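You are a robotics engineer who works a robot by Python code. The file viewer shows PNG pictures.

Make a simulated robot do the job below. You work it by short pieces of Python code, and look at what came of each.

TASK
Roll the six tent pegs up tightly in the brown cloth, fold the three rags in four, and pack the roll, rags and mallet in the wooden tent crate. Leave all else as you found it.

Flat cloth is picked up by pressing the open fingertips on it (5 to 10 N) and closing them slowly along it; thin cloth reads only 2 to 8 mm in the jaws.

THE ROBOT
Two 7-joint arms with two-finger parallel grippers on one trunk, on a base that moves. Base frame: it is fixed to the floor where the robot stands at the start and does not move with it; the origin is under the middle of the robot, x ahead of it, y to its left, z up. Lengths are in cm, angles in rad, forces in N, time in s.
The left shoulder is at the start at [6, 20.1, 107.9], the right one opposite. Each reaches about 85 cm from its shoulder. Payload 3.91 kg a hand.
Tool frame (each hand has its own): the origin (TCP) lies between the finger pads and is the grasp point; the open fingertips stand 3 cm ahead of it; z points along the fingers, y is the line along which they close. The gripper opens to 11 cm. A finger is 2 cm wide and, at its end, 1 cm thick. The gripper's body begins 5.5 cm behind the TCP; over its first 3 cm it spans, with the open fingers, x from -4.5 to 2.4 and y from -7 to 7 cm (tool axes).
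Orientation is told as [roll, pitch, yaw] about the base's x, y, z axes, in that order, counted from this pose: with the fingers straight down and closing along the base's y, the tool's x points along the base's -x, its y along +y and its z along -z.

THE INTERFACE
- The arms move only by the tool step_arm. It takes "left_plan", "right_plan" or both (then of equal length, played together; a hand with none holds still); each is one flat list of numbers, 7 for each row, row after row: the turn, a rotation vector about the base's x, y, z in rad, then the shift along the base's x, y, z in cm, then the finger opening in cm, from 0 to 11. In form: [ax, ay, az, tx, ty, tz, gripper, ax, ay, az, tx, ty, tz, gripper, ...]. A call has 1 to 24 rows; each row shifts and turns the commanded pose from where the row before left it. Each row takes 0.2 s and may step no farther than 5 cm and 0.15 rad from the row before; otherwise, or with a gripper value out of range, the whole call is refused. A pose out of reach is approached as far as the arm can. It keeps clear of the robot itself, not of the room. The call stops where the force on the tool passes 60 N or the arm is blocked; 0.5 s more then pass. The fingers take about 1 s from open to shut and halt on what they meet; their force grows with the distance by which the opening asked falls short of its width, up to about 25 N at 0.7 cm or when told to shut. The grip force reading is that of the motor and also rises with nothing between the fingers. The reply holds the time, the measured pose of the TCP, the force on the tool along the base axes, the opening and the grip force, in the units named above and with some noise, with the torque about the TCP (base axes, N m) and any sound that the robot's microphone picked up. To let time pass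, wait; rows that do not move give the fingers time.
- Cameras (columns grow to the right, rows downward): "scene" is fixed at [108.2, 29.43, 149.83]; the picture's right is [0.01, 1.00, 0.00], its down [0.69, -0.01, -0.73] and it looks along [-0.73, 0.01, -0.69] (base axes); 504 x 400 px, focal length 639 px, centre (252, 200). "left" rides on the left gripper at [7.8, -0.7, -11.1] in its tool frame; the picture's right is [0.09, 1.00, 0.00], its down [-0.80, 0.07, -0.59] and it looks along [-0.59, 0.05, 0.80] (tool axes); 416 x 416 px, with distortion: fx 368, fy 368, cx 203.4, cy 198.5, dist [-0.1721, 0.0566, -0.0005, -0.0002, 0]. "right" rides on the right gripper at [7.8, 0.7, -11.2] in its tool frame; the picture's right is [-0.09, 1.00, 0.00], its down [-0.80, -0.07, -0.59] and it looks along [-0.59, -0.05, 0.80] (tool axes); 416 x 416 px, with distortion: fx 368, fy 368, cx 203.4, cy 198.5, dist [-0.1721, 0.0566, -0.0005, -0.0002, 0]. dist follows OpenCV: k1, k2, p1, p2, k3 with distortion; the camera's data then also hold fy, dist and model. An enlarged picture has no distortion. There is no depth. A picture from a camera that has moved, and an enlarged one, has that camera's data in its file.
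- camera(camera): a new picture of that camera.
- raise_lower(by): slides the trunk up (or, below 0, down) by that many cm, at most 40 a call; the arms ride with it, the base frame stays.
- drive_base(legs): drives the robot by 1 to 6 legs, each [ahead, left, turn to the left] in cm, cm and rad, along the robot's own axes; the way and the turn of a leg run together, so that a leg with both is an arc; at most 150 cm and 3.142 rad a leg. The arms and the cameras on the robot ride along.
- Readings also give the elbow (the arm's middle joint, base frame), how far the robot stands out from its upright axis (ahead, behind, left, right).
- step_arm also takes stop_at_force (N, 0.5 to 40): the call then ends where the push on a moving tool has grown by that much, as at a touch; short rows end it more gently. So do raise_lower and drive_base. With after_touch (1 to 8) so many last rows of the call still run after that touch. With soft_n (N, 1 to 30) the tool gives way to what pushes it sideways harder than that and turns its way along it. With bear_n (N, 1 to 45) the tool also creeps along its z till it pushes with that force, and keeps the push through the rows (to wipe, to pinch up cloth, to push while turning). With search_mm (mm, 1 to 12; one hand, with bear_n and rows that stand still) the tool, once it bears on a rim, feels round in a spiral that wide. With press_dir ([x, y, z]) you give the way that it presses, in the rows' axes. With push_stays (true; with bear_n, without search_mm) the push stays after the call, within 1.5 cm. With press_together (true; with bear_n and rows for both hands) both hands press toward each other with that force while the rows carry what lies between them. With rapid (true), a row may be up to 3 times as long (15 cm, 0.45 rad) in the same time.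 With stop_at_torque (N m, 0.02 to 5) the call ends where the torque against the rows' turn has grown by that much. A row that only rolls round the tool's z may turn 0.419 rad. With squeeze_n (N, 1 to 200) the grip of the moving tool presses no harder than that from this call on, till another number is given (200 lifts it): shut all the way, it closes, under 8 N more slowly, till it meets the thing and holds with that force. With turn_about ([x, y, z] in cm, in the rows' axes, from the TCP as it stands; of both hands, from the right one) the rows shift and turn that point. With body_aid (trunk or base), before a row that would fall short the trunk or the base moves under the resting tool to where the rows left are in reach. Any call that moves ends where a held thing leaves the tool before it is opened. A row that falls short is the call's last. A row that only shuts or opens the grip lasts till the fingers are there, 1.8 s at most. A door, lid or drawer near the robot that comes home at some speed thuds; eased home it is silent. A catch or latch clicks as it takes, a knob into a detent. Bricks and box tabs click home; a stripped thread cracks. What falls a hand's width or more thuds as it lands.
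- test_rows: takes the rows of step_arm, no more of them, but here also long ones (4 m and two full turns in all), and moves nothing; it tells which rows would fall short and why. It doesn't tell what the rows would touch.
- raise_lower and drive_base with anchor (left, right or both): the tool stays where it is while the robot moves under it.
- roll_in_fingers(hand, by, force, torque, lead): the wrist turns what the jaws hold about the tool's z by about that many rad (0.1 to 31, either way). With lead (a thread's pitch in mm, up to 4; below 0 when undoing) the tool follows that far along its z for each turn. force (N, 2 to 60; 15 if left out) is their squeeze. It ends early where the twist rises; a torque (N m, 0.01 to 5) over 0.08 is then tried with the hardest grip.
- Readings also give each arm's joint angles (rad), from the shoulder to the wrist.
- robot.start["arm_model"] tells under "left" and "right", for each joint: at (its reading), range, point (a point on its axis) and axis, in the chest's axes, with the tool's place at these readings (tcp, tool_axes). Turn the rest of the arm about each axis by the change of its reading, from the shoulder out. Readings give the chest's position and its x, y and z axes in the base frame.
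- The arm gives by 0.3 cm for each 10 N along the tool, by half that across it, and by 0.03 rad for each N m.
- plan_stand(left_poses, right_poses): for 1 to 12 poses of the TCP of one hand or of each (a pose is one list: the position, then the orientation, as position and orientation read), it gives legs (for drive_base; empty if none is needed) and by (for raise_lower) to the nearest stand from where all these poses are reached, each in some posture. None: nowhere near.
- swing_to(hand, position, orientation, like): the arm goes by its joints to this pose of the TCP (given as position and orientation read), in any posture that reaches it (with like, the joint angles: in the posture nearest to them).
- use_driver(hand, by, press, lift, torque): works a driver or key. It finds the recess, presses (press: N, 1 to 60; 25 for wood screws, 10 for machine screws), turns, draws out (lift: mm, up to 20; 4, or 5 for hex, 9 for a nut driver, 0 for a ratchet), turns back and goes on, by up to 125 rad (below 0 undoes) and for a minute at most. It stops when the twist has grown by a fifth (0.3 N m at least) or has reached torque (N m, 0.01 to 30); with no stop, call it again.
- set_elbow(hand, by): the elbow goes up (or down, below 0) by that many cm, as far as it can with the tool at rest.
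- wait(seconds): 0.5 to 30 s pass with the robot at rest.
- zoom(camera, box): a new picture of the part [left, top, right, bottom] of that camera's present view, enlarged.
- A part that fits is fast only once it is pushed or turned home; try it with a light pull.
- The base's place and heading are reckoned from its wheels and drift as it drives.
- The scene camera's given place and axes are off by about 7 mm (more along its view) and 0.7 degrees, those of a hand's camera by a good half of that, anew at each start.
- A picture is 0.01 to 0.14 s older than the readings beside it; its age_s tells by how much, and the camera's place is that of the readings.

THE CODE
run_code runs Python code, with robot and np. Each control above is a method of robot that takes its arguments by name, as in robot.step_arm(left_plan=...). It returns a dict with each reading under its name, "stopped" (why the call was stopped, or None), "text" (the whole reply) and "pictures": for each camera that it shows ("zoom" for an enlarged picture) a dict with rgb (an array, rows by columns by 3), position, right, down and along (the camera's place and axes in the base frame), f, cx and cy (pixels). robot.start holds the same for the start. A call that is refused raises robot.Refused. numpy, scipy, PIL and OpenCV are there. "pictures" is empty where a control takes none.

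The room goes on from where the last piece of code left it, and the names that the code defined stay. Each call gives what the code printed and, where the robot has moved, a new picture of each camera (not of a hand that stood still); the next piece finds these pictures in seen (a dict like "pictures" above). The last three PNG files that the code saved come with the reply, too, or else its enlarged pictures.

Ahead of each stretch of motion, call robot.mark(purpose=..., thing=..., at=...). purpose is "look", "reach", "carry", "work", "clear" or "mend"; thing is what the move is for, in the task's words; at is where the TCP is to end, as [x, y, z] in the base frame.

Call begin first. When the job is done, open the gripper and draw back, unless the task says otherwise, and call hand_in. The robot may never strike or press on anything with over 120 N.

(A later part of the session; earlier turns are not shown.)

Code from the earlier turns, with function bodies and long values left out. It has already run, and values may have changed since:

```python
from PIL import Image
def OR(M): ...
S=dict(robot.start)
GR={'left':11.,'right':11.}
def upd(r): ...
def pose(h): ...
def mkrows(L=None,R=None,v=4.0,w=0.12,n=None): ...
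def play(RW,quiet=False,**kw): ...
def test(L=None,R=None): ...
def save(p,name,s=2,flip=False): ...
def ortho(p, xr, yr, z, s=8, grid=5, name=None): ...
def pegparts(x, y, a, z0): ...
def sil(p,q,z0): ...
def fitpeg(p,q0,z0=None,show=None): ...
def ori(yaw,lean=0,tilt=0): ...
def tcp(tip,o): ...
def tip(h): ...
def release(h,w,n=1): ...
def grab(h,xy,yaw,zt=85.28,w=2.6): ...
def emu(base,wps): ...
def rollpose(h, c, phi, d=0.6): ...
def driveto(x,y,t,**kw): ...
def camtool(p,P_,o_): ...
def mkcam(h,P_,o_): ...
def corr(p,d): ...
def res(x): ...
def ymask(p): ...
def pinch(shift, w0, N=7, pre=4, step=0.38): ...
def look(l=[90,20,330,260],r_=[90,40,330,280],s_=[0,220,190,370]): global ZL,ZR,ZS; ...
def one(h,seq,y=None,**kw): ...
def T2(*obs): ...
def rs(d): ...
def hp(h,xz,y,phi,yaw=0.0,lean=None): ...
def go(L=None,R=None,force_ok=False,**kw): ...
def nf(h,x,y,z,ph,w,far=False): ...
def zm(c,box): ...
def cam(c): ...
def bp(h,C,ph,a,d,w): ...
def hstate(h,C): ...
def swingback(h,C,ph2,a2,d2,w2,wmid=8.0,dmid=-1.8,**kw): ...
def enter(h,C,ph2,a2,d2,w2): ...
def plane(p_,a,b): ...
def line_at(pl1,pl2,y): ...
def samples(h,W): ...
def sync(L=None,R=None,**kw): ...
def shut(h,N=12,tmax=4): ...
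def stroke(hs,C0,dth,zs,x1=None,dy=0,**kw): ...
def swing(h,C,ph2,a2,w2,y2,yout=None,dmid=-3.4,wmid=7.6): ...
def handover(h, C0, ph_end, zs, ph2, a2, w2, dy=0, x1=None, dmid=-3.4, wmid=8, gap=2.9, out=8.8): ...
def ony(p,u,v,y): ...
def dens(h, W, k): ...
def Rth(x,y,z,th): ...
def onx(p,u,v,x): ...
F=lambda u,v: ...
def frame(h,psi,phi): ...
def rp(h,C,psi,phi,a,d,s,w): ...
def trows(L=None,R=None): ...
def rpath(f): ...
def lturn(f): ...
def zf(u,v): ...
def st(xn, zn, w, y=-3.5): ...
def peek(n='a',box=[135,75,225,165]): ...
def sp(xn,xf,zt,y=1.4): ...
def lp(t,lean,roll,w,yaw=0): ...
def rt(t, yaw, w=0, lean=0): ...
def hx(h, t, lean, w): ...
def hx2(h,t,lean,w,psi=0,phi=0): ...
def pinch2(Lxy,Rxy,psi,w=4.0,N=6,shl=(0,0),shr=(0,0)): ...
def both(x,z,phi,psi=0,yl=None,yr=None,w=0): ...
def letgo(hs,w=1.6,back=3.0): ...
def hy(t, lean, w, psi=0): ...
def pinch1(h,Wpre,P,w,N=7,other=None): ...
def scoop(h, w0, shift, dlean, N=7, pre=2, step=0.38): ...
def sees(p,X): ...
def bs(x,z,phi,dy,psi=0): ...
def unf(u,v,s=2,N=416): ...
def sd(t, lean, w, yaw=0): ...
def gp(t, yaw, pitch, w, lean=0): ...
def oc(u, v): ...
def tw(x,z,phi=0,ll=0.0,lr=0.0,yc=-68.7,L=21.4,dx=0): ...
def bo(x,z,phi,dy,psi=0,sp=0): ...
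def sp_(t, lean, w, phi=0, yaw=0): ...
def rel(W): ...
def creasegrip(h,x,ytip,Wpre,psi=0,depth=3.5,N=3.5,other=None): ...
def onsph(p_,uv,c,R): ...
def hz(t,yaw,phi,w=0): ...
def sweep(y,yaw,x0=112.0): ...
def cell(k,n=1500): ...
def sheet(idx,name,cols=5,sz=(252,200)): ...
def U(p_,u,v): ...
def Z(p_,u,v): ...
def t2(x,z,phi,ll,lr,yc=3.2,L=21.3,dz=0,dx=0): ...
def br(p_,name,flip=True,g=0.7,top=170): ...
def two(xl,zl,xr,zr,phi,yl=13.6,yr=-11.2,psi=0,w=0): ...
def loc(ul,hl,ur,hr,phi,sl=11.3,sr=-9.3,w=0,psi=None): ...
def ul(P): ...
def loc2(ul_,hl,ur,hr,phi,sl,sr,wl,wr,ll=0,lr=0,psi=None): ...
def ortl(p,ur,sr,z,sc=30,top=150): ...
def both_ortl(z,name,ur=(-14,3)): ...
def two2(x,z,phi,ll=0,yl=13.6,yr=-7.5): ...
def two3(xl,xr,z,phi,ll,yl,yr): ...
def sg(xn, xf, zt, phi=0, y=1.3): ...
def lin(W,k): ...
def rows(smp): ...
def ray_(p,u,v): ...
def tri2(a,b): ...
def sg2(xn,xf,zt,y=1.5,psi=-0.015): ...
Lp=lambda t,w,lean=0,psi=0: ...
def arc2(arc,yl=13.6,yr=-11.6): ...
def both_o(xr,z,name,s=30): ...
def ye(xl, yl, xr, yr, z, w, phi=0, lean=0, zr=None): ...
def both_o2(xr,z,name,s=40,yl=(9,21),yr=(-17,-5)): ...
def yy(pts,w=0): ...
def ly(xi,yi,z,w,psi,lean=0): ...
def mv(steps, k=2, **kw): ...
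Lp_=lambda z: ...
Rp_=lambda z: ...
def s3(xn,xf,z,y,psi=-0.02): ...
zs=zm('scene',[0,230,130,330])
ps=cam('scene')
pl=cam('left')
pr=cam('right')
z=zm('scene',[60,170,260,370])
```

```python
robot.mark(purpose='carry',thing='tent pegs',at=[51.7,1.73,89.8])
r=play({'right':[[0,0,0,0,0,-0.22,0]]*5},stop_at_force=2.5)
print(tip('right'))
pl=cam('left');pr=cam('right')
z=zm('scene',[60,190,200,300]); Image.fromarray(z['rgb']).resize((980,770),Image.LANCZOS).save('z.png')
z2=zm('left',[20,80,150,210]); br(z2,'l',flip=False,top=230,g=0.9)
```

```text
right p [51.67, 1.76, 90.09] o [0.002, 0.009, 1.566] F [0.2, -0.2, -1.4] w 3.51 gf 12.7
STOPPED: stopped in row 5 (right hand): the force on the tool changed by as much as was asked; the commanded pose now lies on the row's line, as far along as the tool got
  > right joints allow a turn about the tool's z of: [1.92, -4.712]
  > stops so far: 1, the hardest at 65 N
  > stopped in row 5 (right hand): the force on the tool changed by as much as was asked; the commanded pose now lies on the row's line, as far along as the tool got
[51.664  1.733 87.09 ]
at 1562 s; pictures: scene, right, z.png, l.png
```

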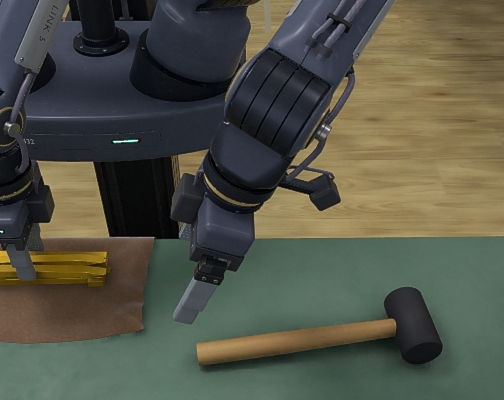

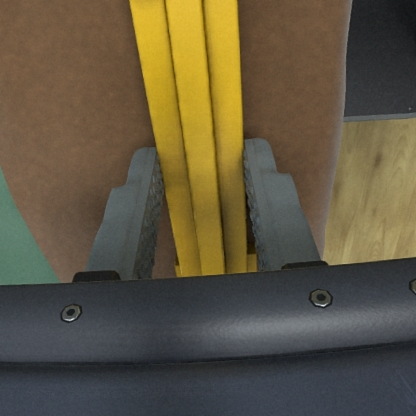

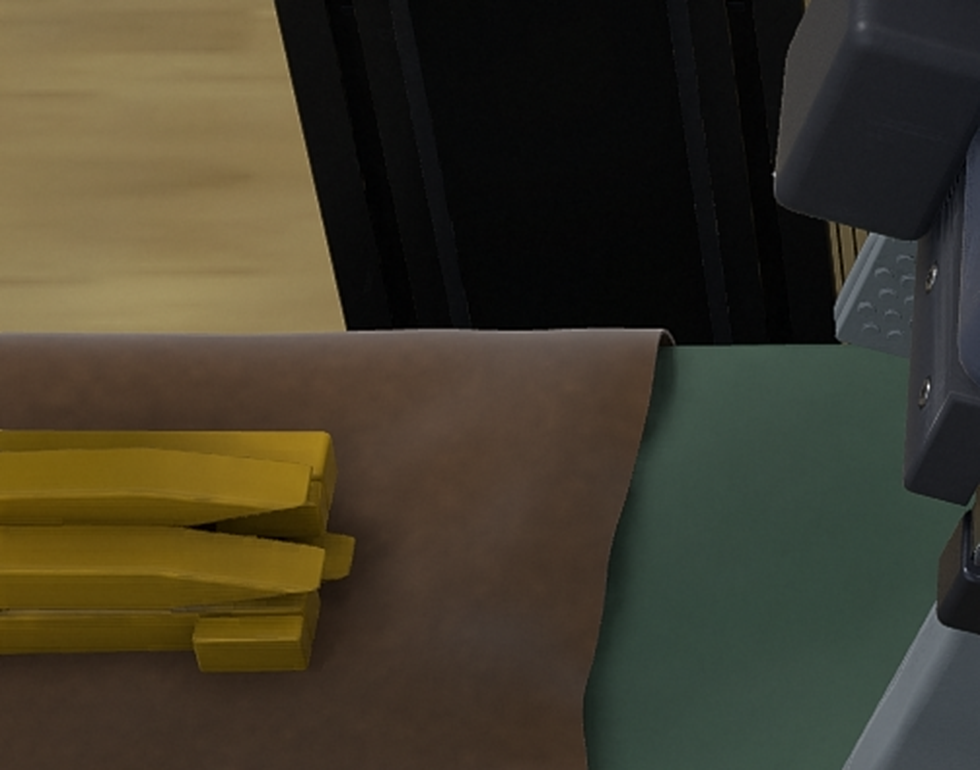

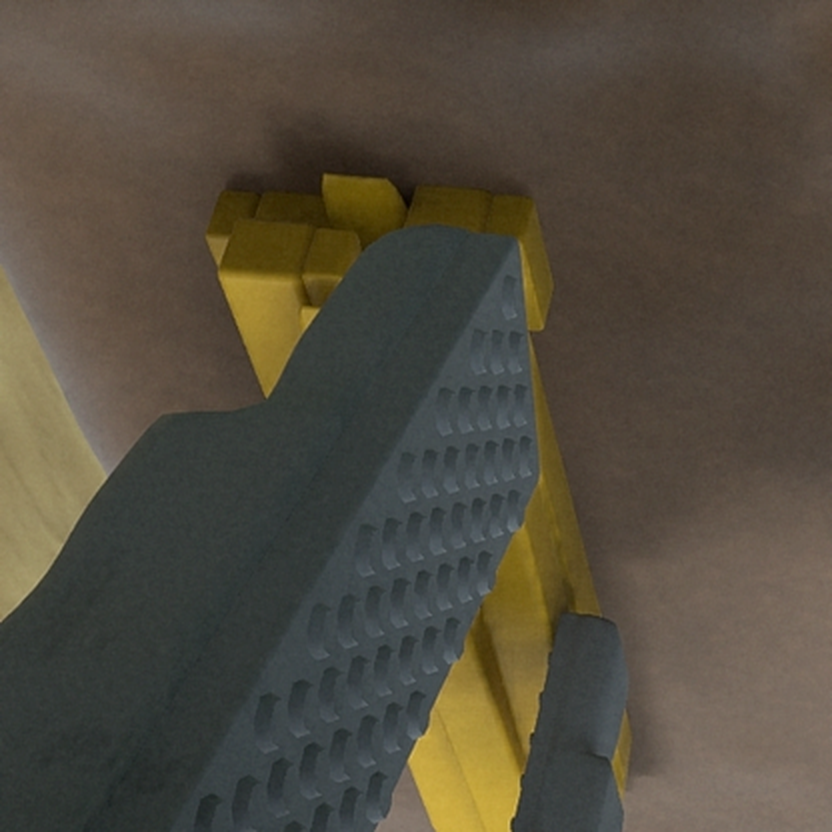

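```python
robot.mark(purpose='clear',thing='tent pegs',at=[51.7,1.73,93])
r=play({'right':[[0,0,0,0,0,0,3.9],[0,0,0,0,0,-0.15,3.9],[0,0,0,0,0,-0.15,3.9],[0,0,0,0,0,0,3.9]]},squeeze_n=200)
pl=cam('left');pr=cam('right')
z=zm('scene',[0,210,140,320]); Image.fromarray(z['rgb']).resize((980,770),Image.LANCZOS).save('z.png')
z2=zm('left',[20,80,170,230]); br(z2,'l',flip=False,top=230,g=0.9)
br(pr,'r',flip=False,top=230,g=0.9)
```

```text
right p [51.69, 1.79, 89.87] o [0.002, 0.0, 1.567] F [0.5, 0.2, -0.6] w 3.92 gf 0.1
  > right joints allow a turn about the tool's z of: [1.92, -4.712]
  > stops so far: 1, the hardest at 65 N
at 1564 s; pictures: scene, right, z.png, l.png, r.png
```

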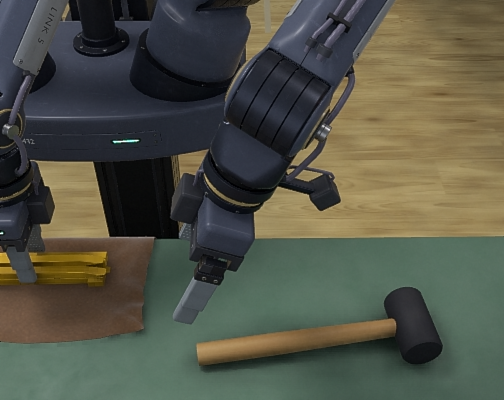

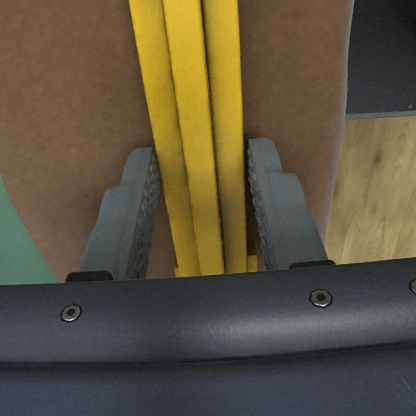

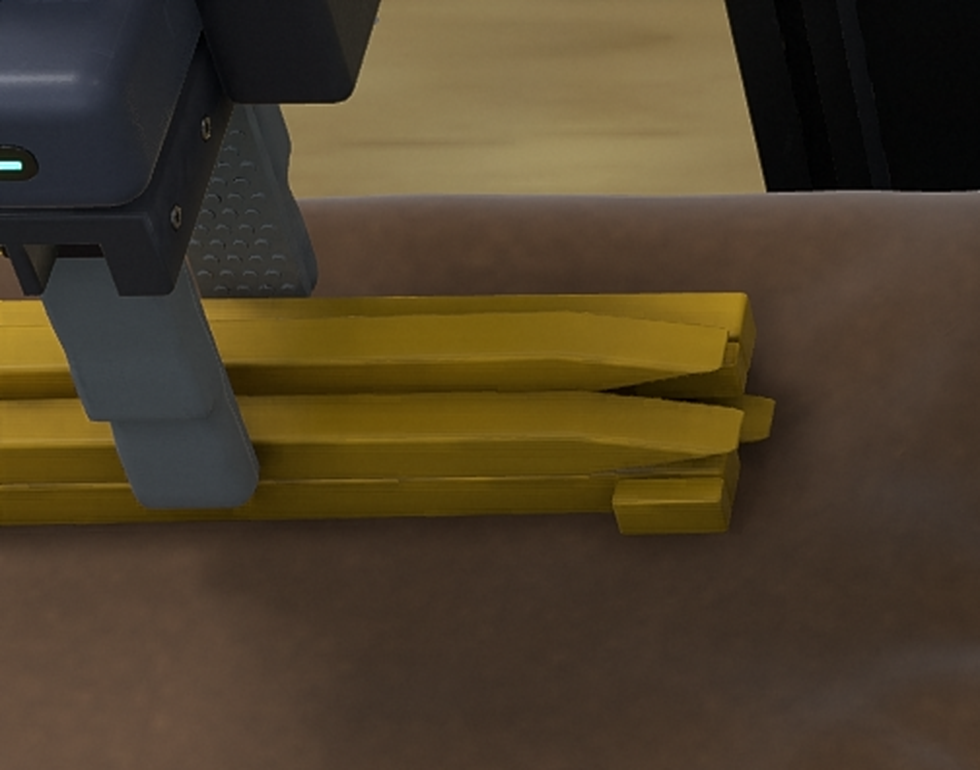

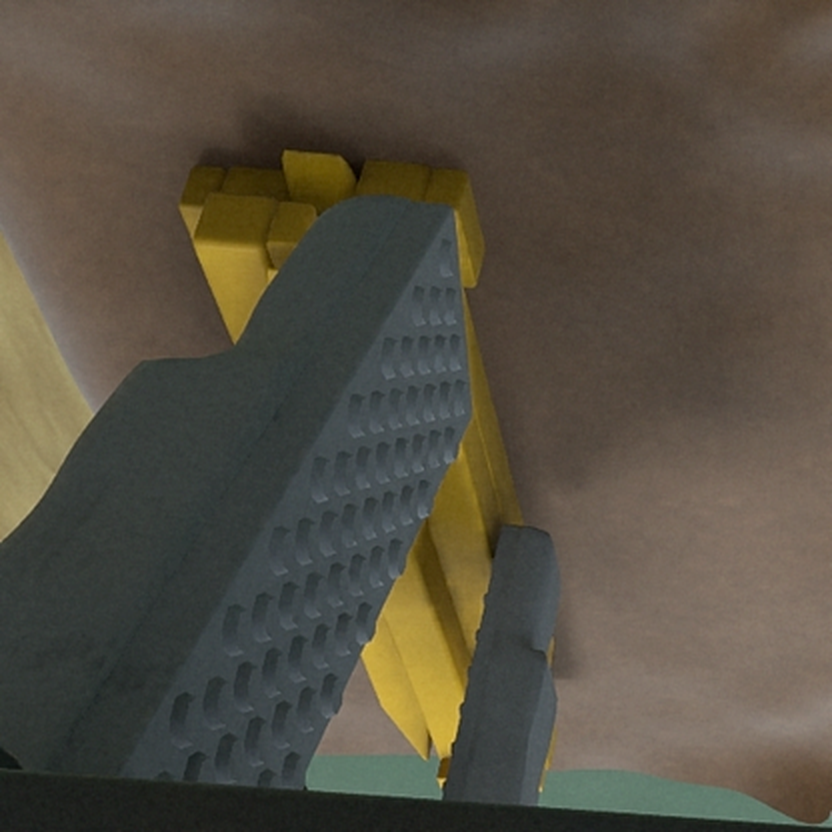

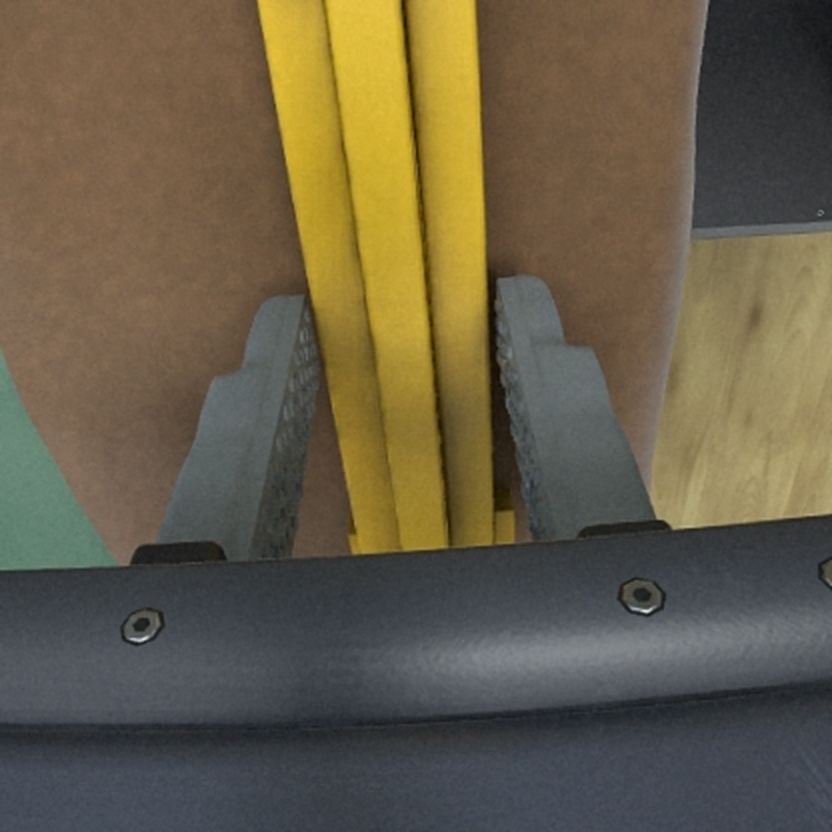

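```python
robot.mark(purpose='reach',thing='brown cloth',at=[61.5,-10,93.5])
lp=pose('left')
WL=[(lp[0],lp[1],9.0),hx2('left',(63,21.5,96.5),0.33,8),hx2('left',(62,17.5,93.5),0.15,6),hx2('left',(61.3,14.3,91),0,5)]
WR=[hx2('right',(51.7,1.77,87.1),0,4.7),hx2('right',(51.7,1.7,90.6),0,4.8),hx2('right',(57,-4.5,91.6),0,5),hx2('right',(61.3,-10,91),0,5)]
t=test(WL,WR)
if 'every row is in reach' in t['text']:
    go(WL,WR,v=2.5)
    pl=cam('left');pr=cam('right')
    br(pl,'l',flip=False,top=200);br(pr,'r',flip=False,top=200)
    both_o((48,68),85.3,'o')
```

```text
every row is in reach
left p [61.29, 14.32, 94.24] o [0.0, -0.002, -1.571] F [0.8, 0.8, 0.2] w 5.02 gf 0.1
right p [61.3, -10.14, 93.99] o [-0.005, 0.002, 1.576] F [0.5, 0.0, -0.6] w 4.81 gf 0.0
  > left joints allow a turn about the tool's z of: [2.618, -4.363]
  > right joints allow a turn about the tool's z of: [2.269, -4.363]
  > stops so far: 1, the hardest at 65 N
at 1566 s; pictures: scene, right, left, l.png, r.png, o.png
```

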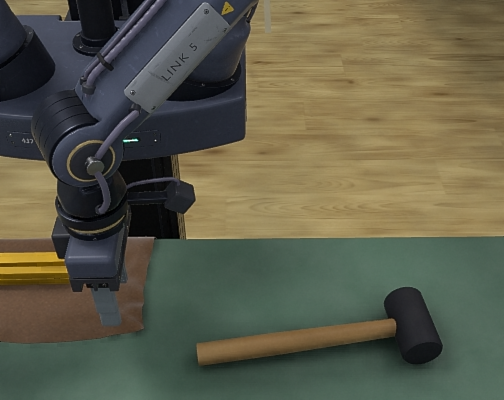

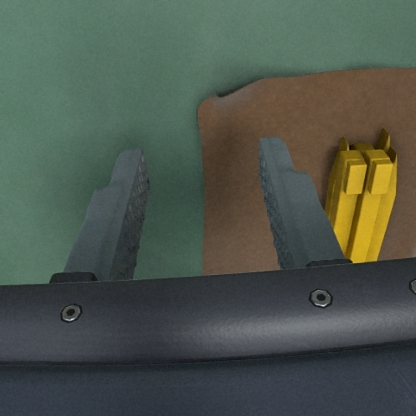

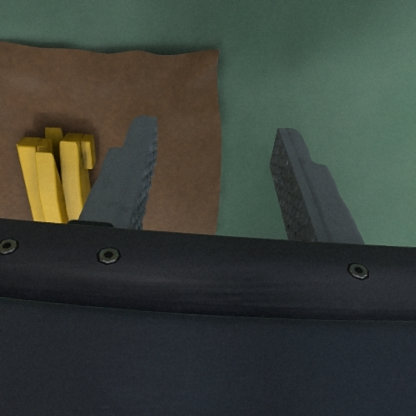

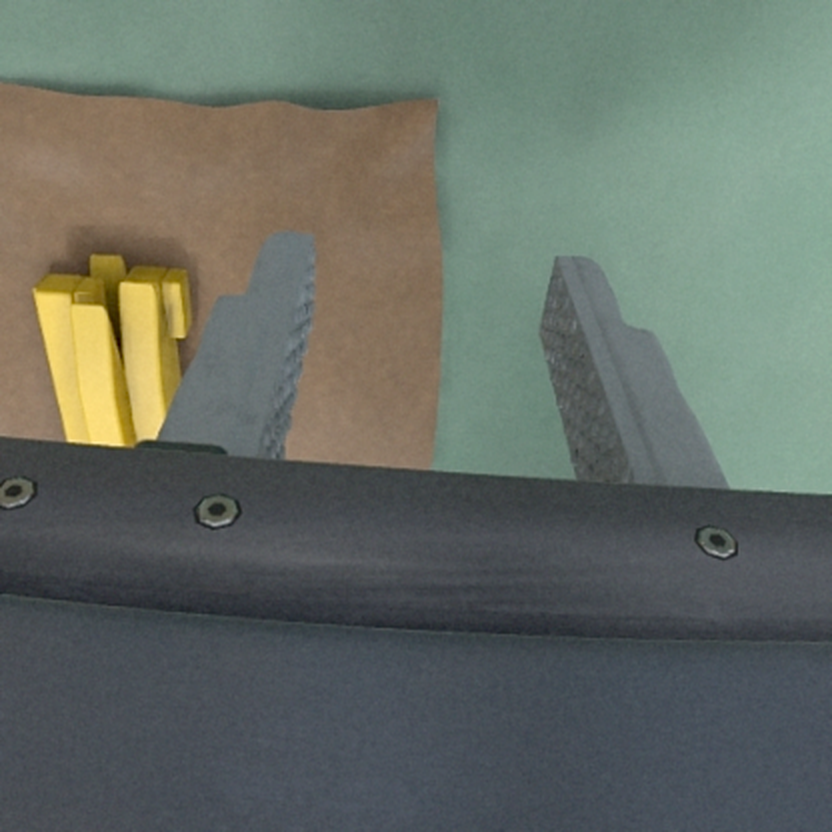

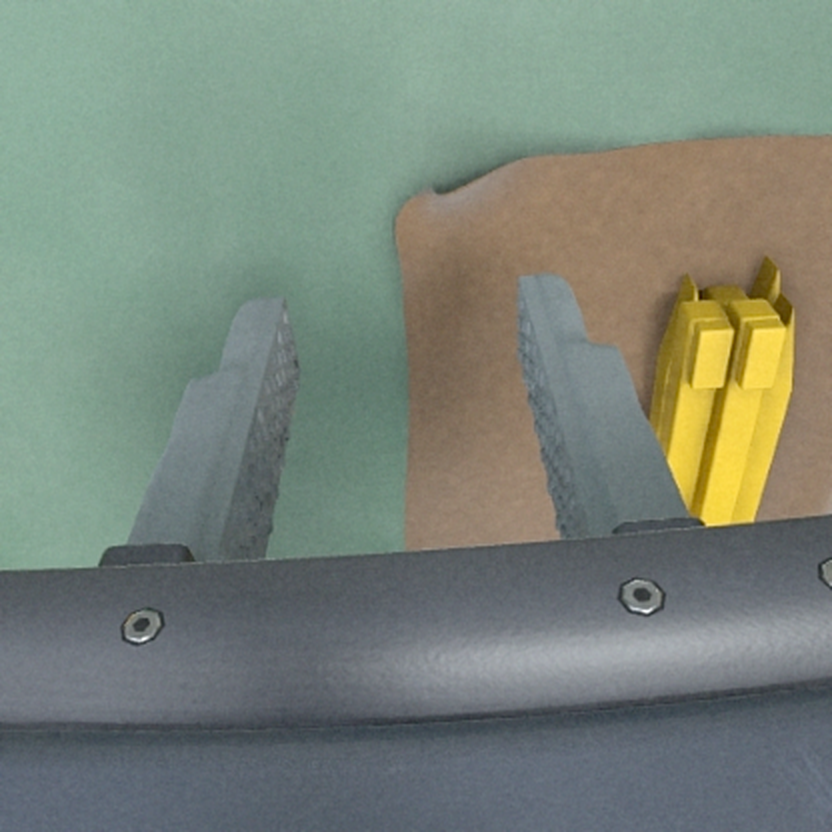

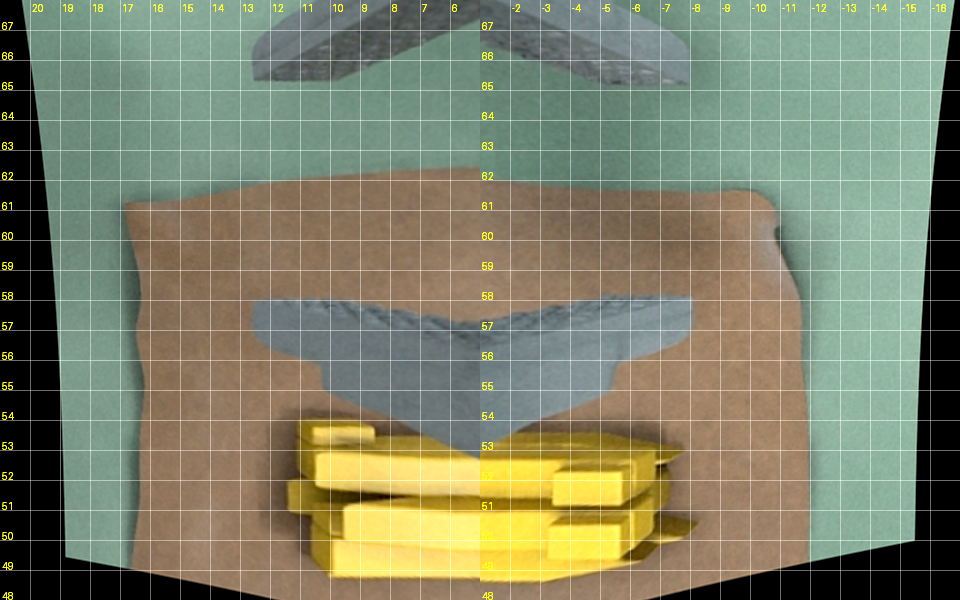

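```python
for x,ph in [(65.5,-0.9),(65.5,-1.1),(65.5,-1.25),(68,-1.2)]:
    WL,WR=arc2([(72,88,0),(70,90,ph/2),(x,88.5,ph)],13.8,-10)
    print(x,ph); t=test(WL,WR)
a=zm('left',[150,30,260,140]); br(a,'l',flip=False,top=200)
b=zm('right',[170,60,280,170]); br(b,'r',flip=False,top=220)
z=zm('scene',[70,280,170,360]); Image.fromarray(z['rgb']).resize((1000,800),Image.LANCZOS).save('z.png')
```

```text
65.5 -0.9
every row is in reach
65.5 -1.1
every row is in reach
65.5 -1.25
every row is in reach
68 -1.2
every row is in reach
at 1566 s; pictures: scene, l.png, r.png, z.png
```

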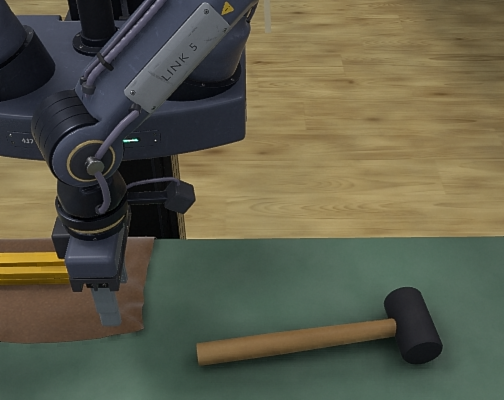

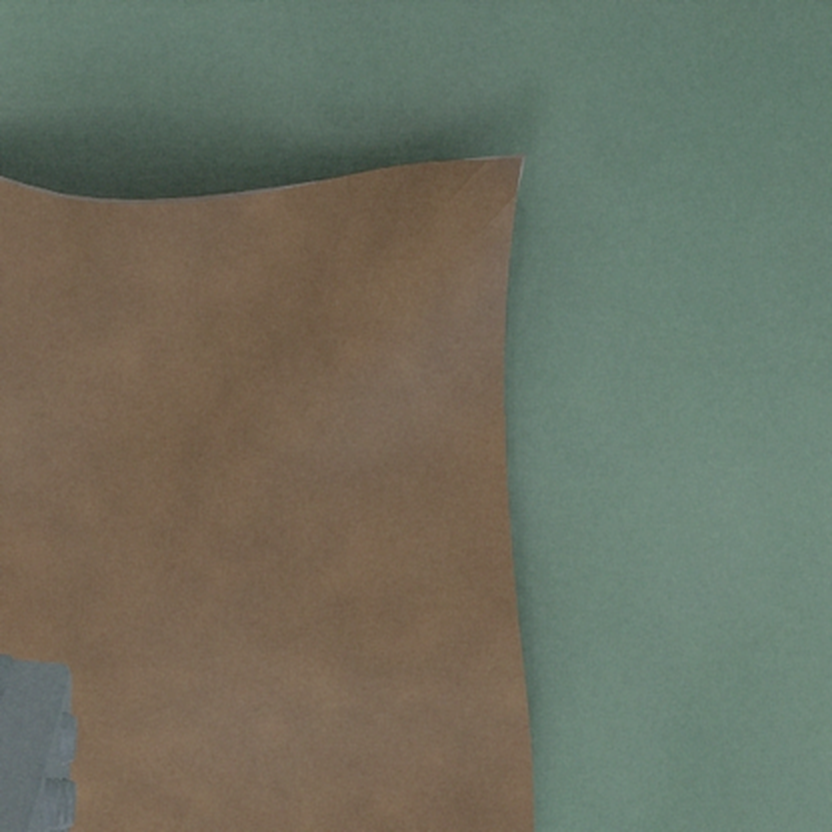

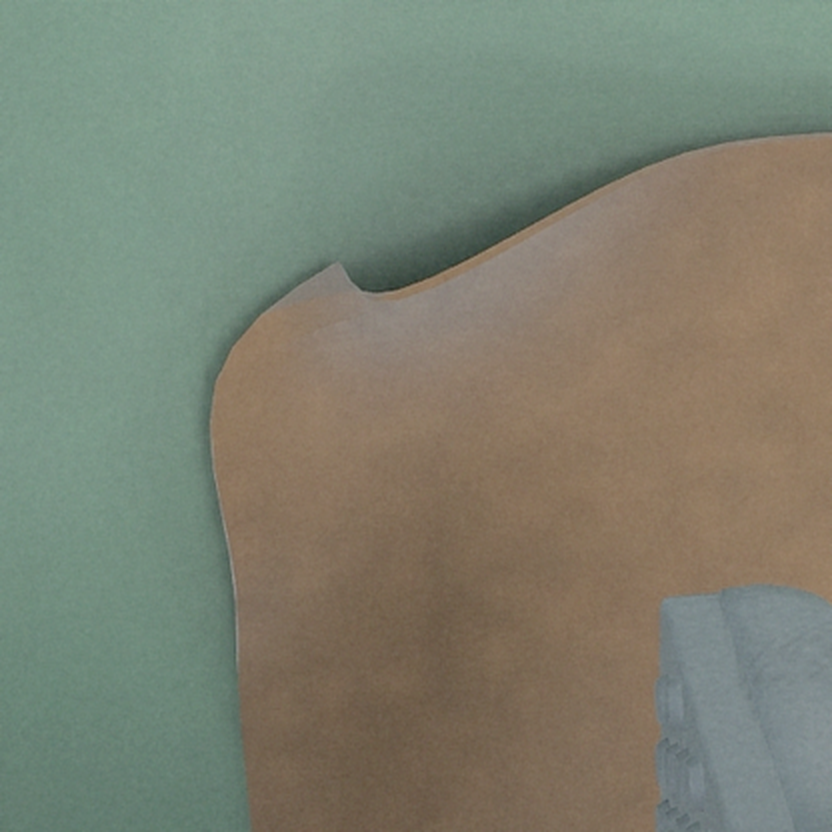

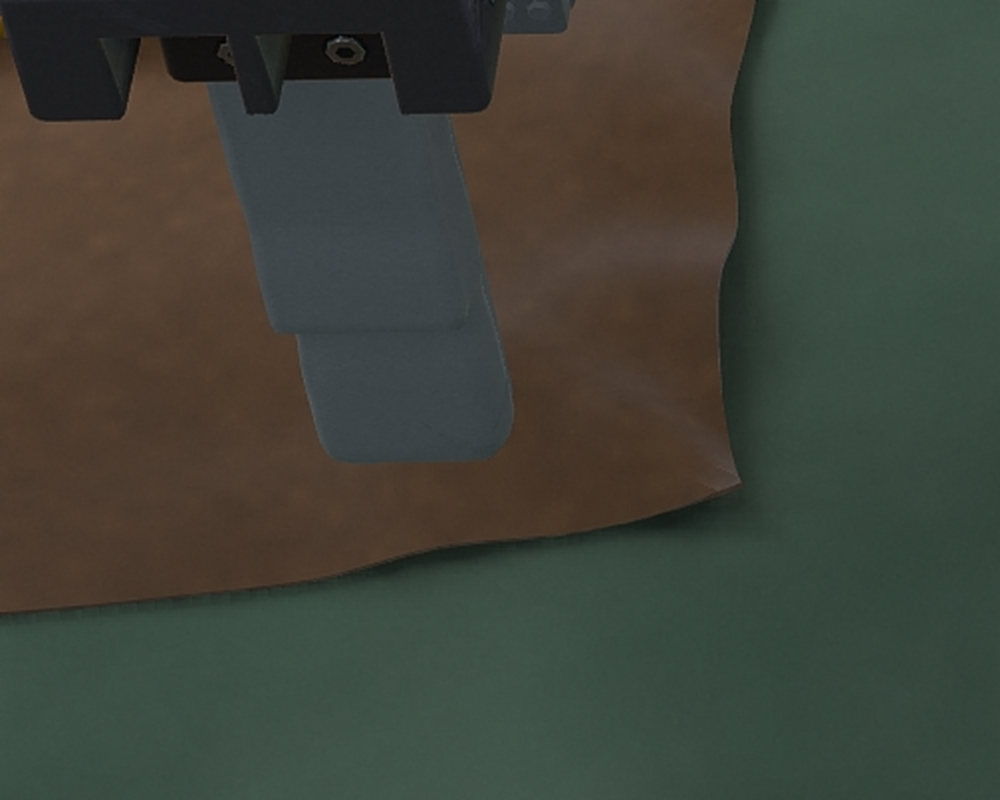

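```python
robot.mark(purpose='reach',thing='brown cloth',at=[58.4,13.8,88.2])
w=4.2
go([hx2('left',(60.45,13.9,88),0,w),hx2('left',(60.45,13.9,85.9),0,w)],[hx2('right',(60.6,-10,88),0,w),hx2('right',(60.6,-10,85.9),0,w)],v=2,quiet=True,squeeze_n=200)
go([hx2('left',(60.45,13.9,85.2),0,w)],[hx2('right',(60.6,-10,85.2),0,w)],v=0.4,stop_at_force=3)
print(tip('left'),tip('right'))
pl=cam('left');pr=cam('right')
a=zm('left',[110,60,330,280]); br(a,'l',flip=False,top=200)
b=zm('right',[90,60,310,280]); br(b,'r',flip=False,top=220)
both_o((54,66),85.3,'o')
```

```text
left p [60.42, 13.92, 88.18] o [0.005, -0.004, -1.571] F [0.7, 0.8, 0.6] w 4.23 gf 0.1
right p [60.6, -10.03, 88.17] o [-0.003, 0.0, 1.569] F [0.4, 0.0, -0.2] w 4.23 gf 0.2
  > left joints allow a turn about the tool's z of: [2.618, -4.189]
  > right joints allow a turn about the tool's z of: [2.269, -4.363]
  > stops so far: 1, the hardest at 65 N
[60.435 13.908 85.18 ] [ 60.609 -10.03   85.17 ]
at 1569 s; pictures: scene, right, left, l.png, r.png, o.png
```

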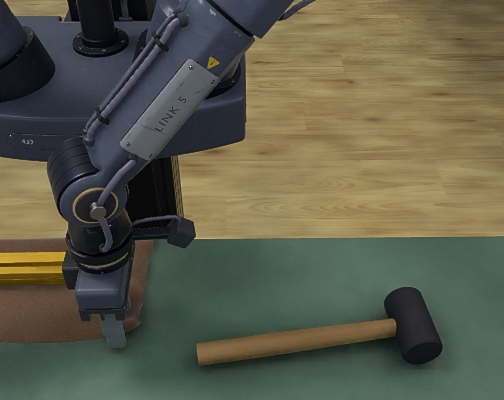

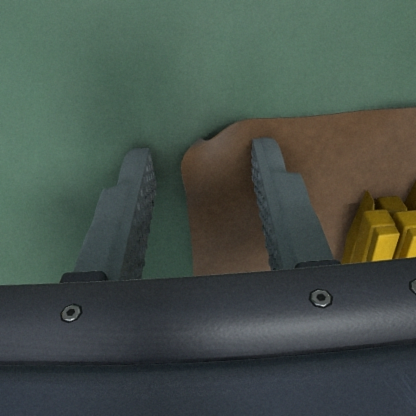

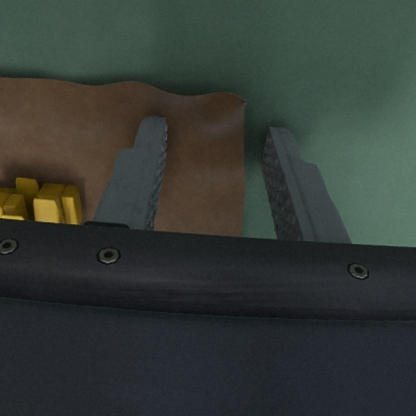

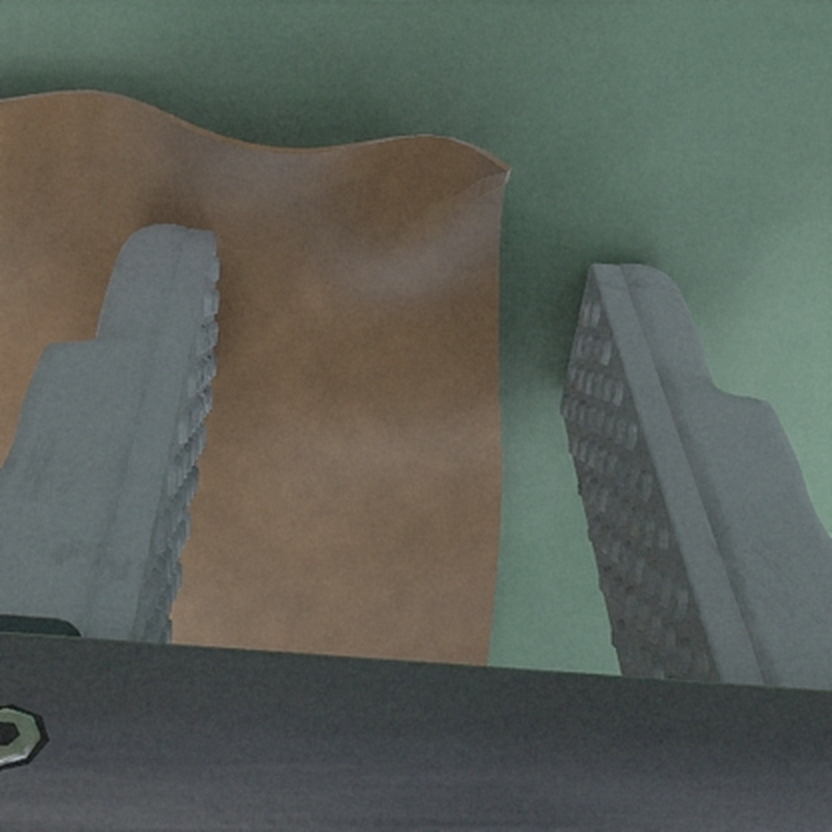

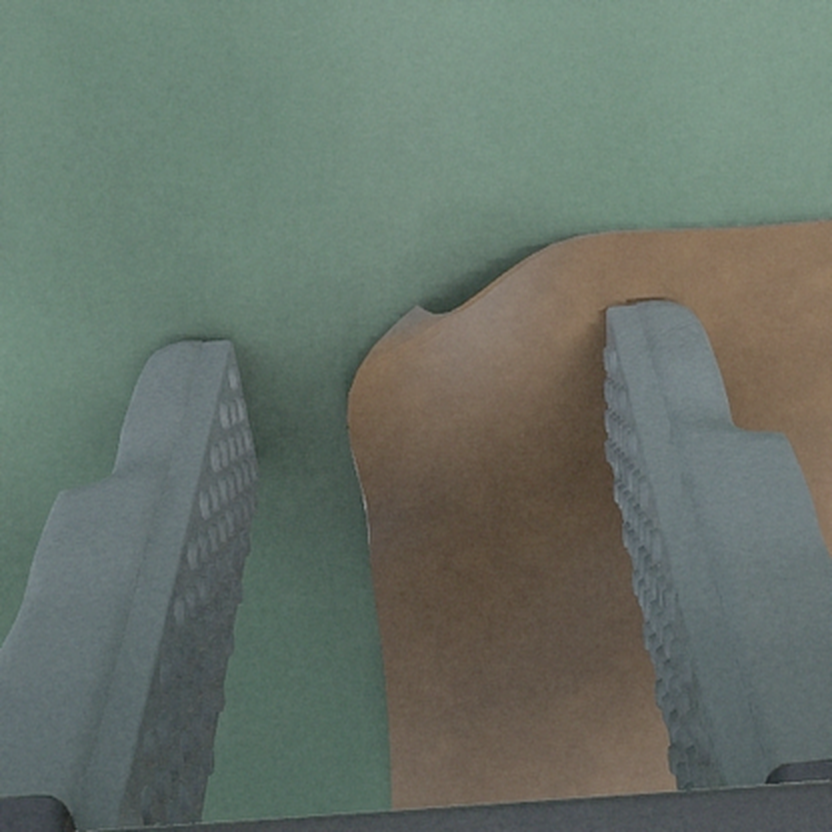

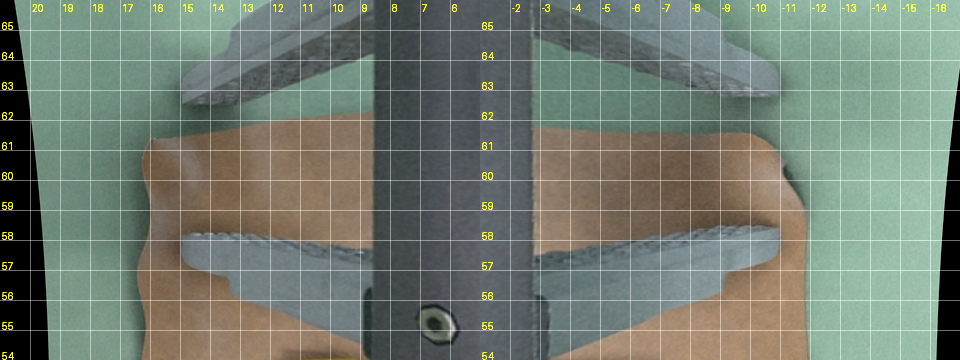

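```python
robot.mark(purpose='work',thing='brown cloth',at=[58.35,13.9,88.2])
r=pinch({'left':(-2.1,0),'right':(-2.1,0)},4.2,N=5,pre=2)
if min(S['left_grasp_force'],S['right_grasp_force'])<12: r=play({'left':[[0]*7],'right':[[0]*7]},squeeze_n=20)
print(tip('left'),tip('right'))
pl=cam('left');pr=cam('right')
a=zm('left',[90,50,320,280]); br(a,'l',flip=False,top=180)
b=zm('right',[90,50,320,280]); br(b,'r',flip=False,top=200)
z=zm('scene',[0,240,180,380]); Image.fromarray(z['rgb']).resize((1080,840),Image.LANCZOS).save('z.png')
```

```text
left p [58.4, 13.86, 88.17] o [0.005, -0.005, -1.567] F [1.6, 1.0, 4.7] w 0.58 gf 18.3
right p [58.62, -10.02, 88.12] o [-0.003, 0.003, 1.573] F [1.0, 0.3, 2.9] w 0.2 gf 19.2
  > left joints allow a turn about the tool's z of: [2.793, -4.189]
  > right joints allow a turn about the tool's z of: [2.269, -4.363]
  > stops so far: 1, the hardest at 65 N
[58.415 13.845 85.17 ] [ 58.629 -10.029  85.12 ]
at 1572 s; pictures: scene, right, left, l.png, r.png, z.png
```

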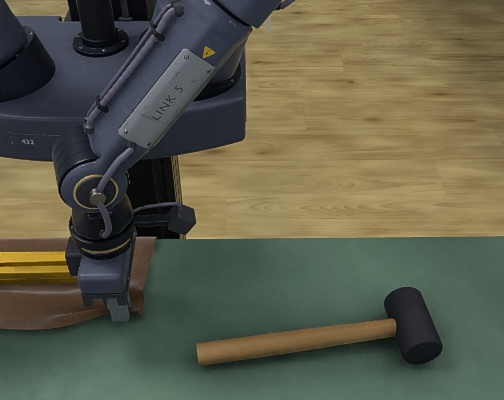

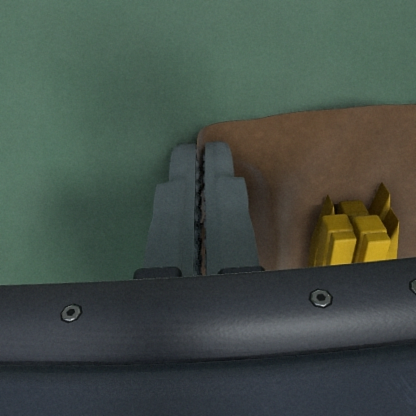

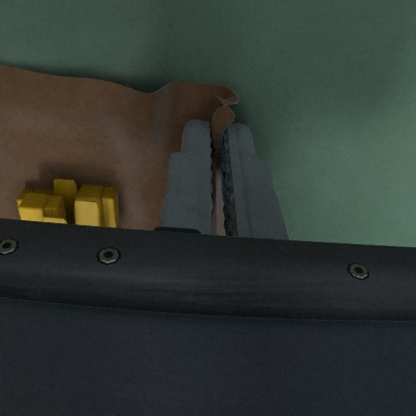

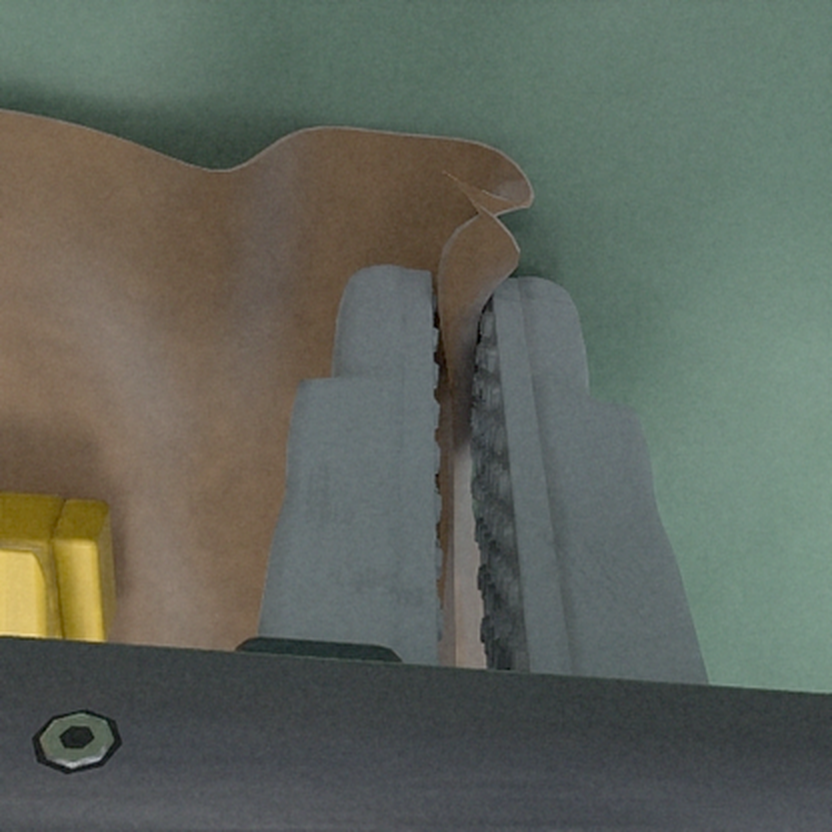

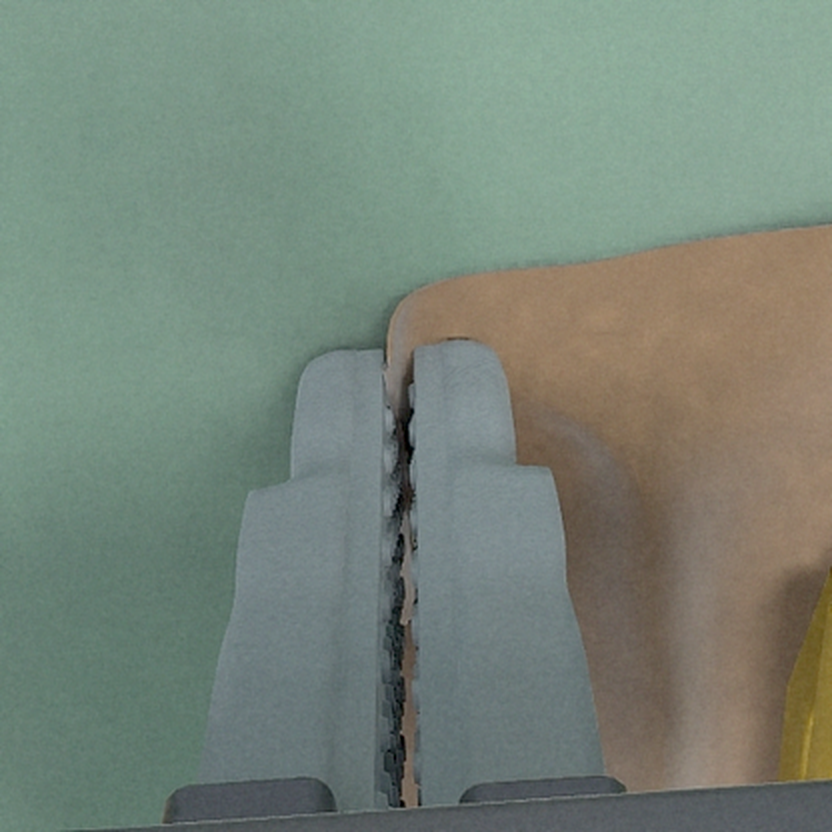

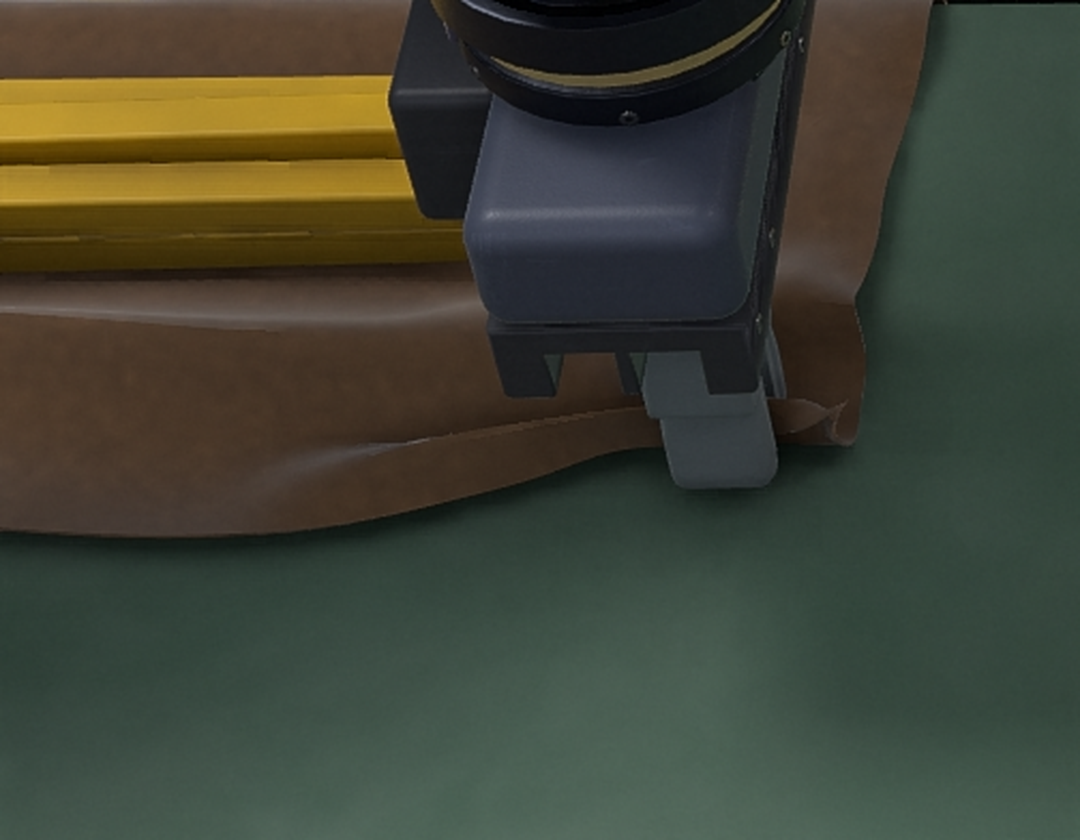

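```python
robot.mark(purpose='work',thing='brown cloth',at=[73,13.9,88.8])
r=mv([(0.3,0.45,0),(1.0,0.15,0),(1.6,0,0),(1.8,0,0),(1.3,0,0)],k=2)
print(tip('left'),tip('right'))
pl=cam('left');pr=cam('right')
br(pl,'l',flip=False,top=180);br(pr,'r',flip=False,top=200)
z=zm('scene',[0,220,200,400]); Image.fromarray(z['rgb']).resize((1000,900),Image.LANCZOS).save('z.png')
```

```text
left p [64.36, 13.92, 88.52] o [0.003, -0.004, -1.567] F [0.2, 0.8, 0.0] w 0.52 gf 17.2
right p [64.52, -10.06, 88.49] o [0.0, 0.003, 1.571] F [0.1, 0.1, -0.7] w 0.2 gf 18.6
  > left joints allow a turn about the tool's z of: [2.618, -4.363]
  > right joints allow a turn about the tool's z of: [2.269, -4.363]
  > stops so far: 1, the hardest at 65 N
[64.369 13.908 85.52 ] [ 64.52  -10.069  85.49 ]
at 1576 s; pictures: scene, right, left, l.png, r.png, z.png
```

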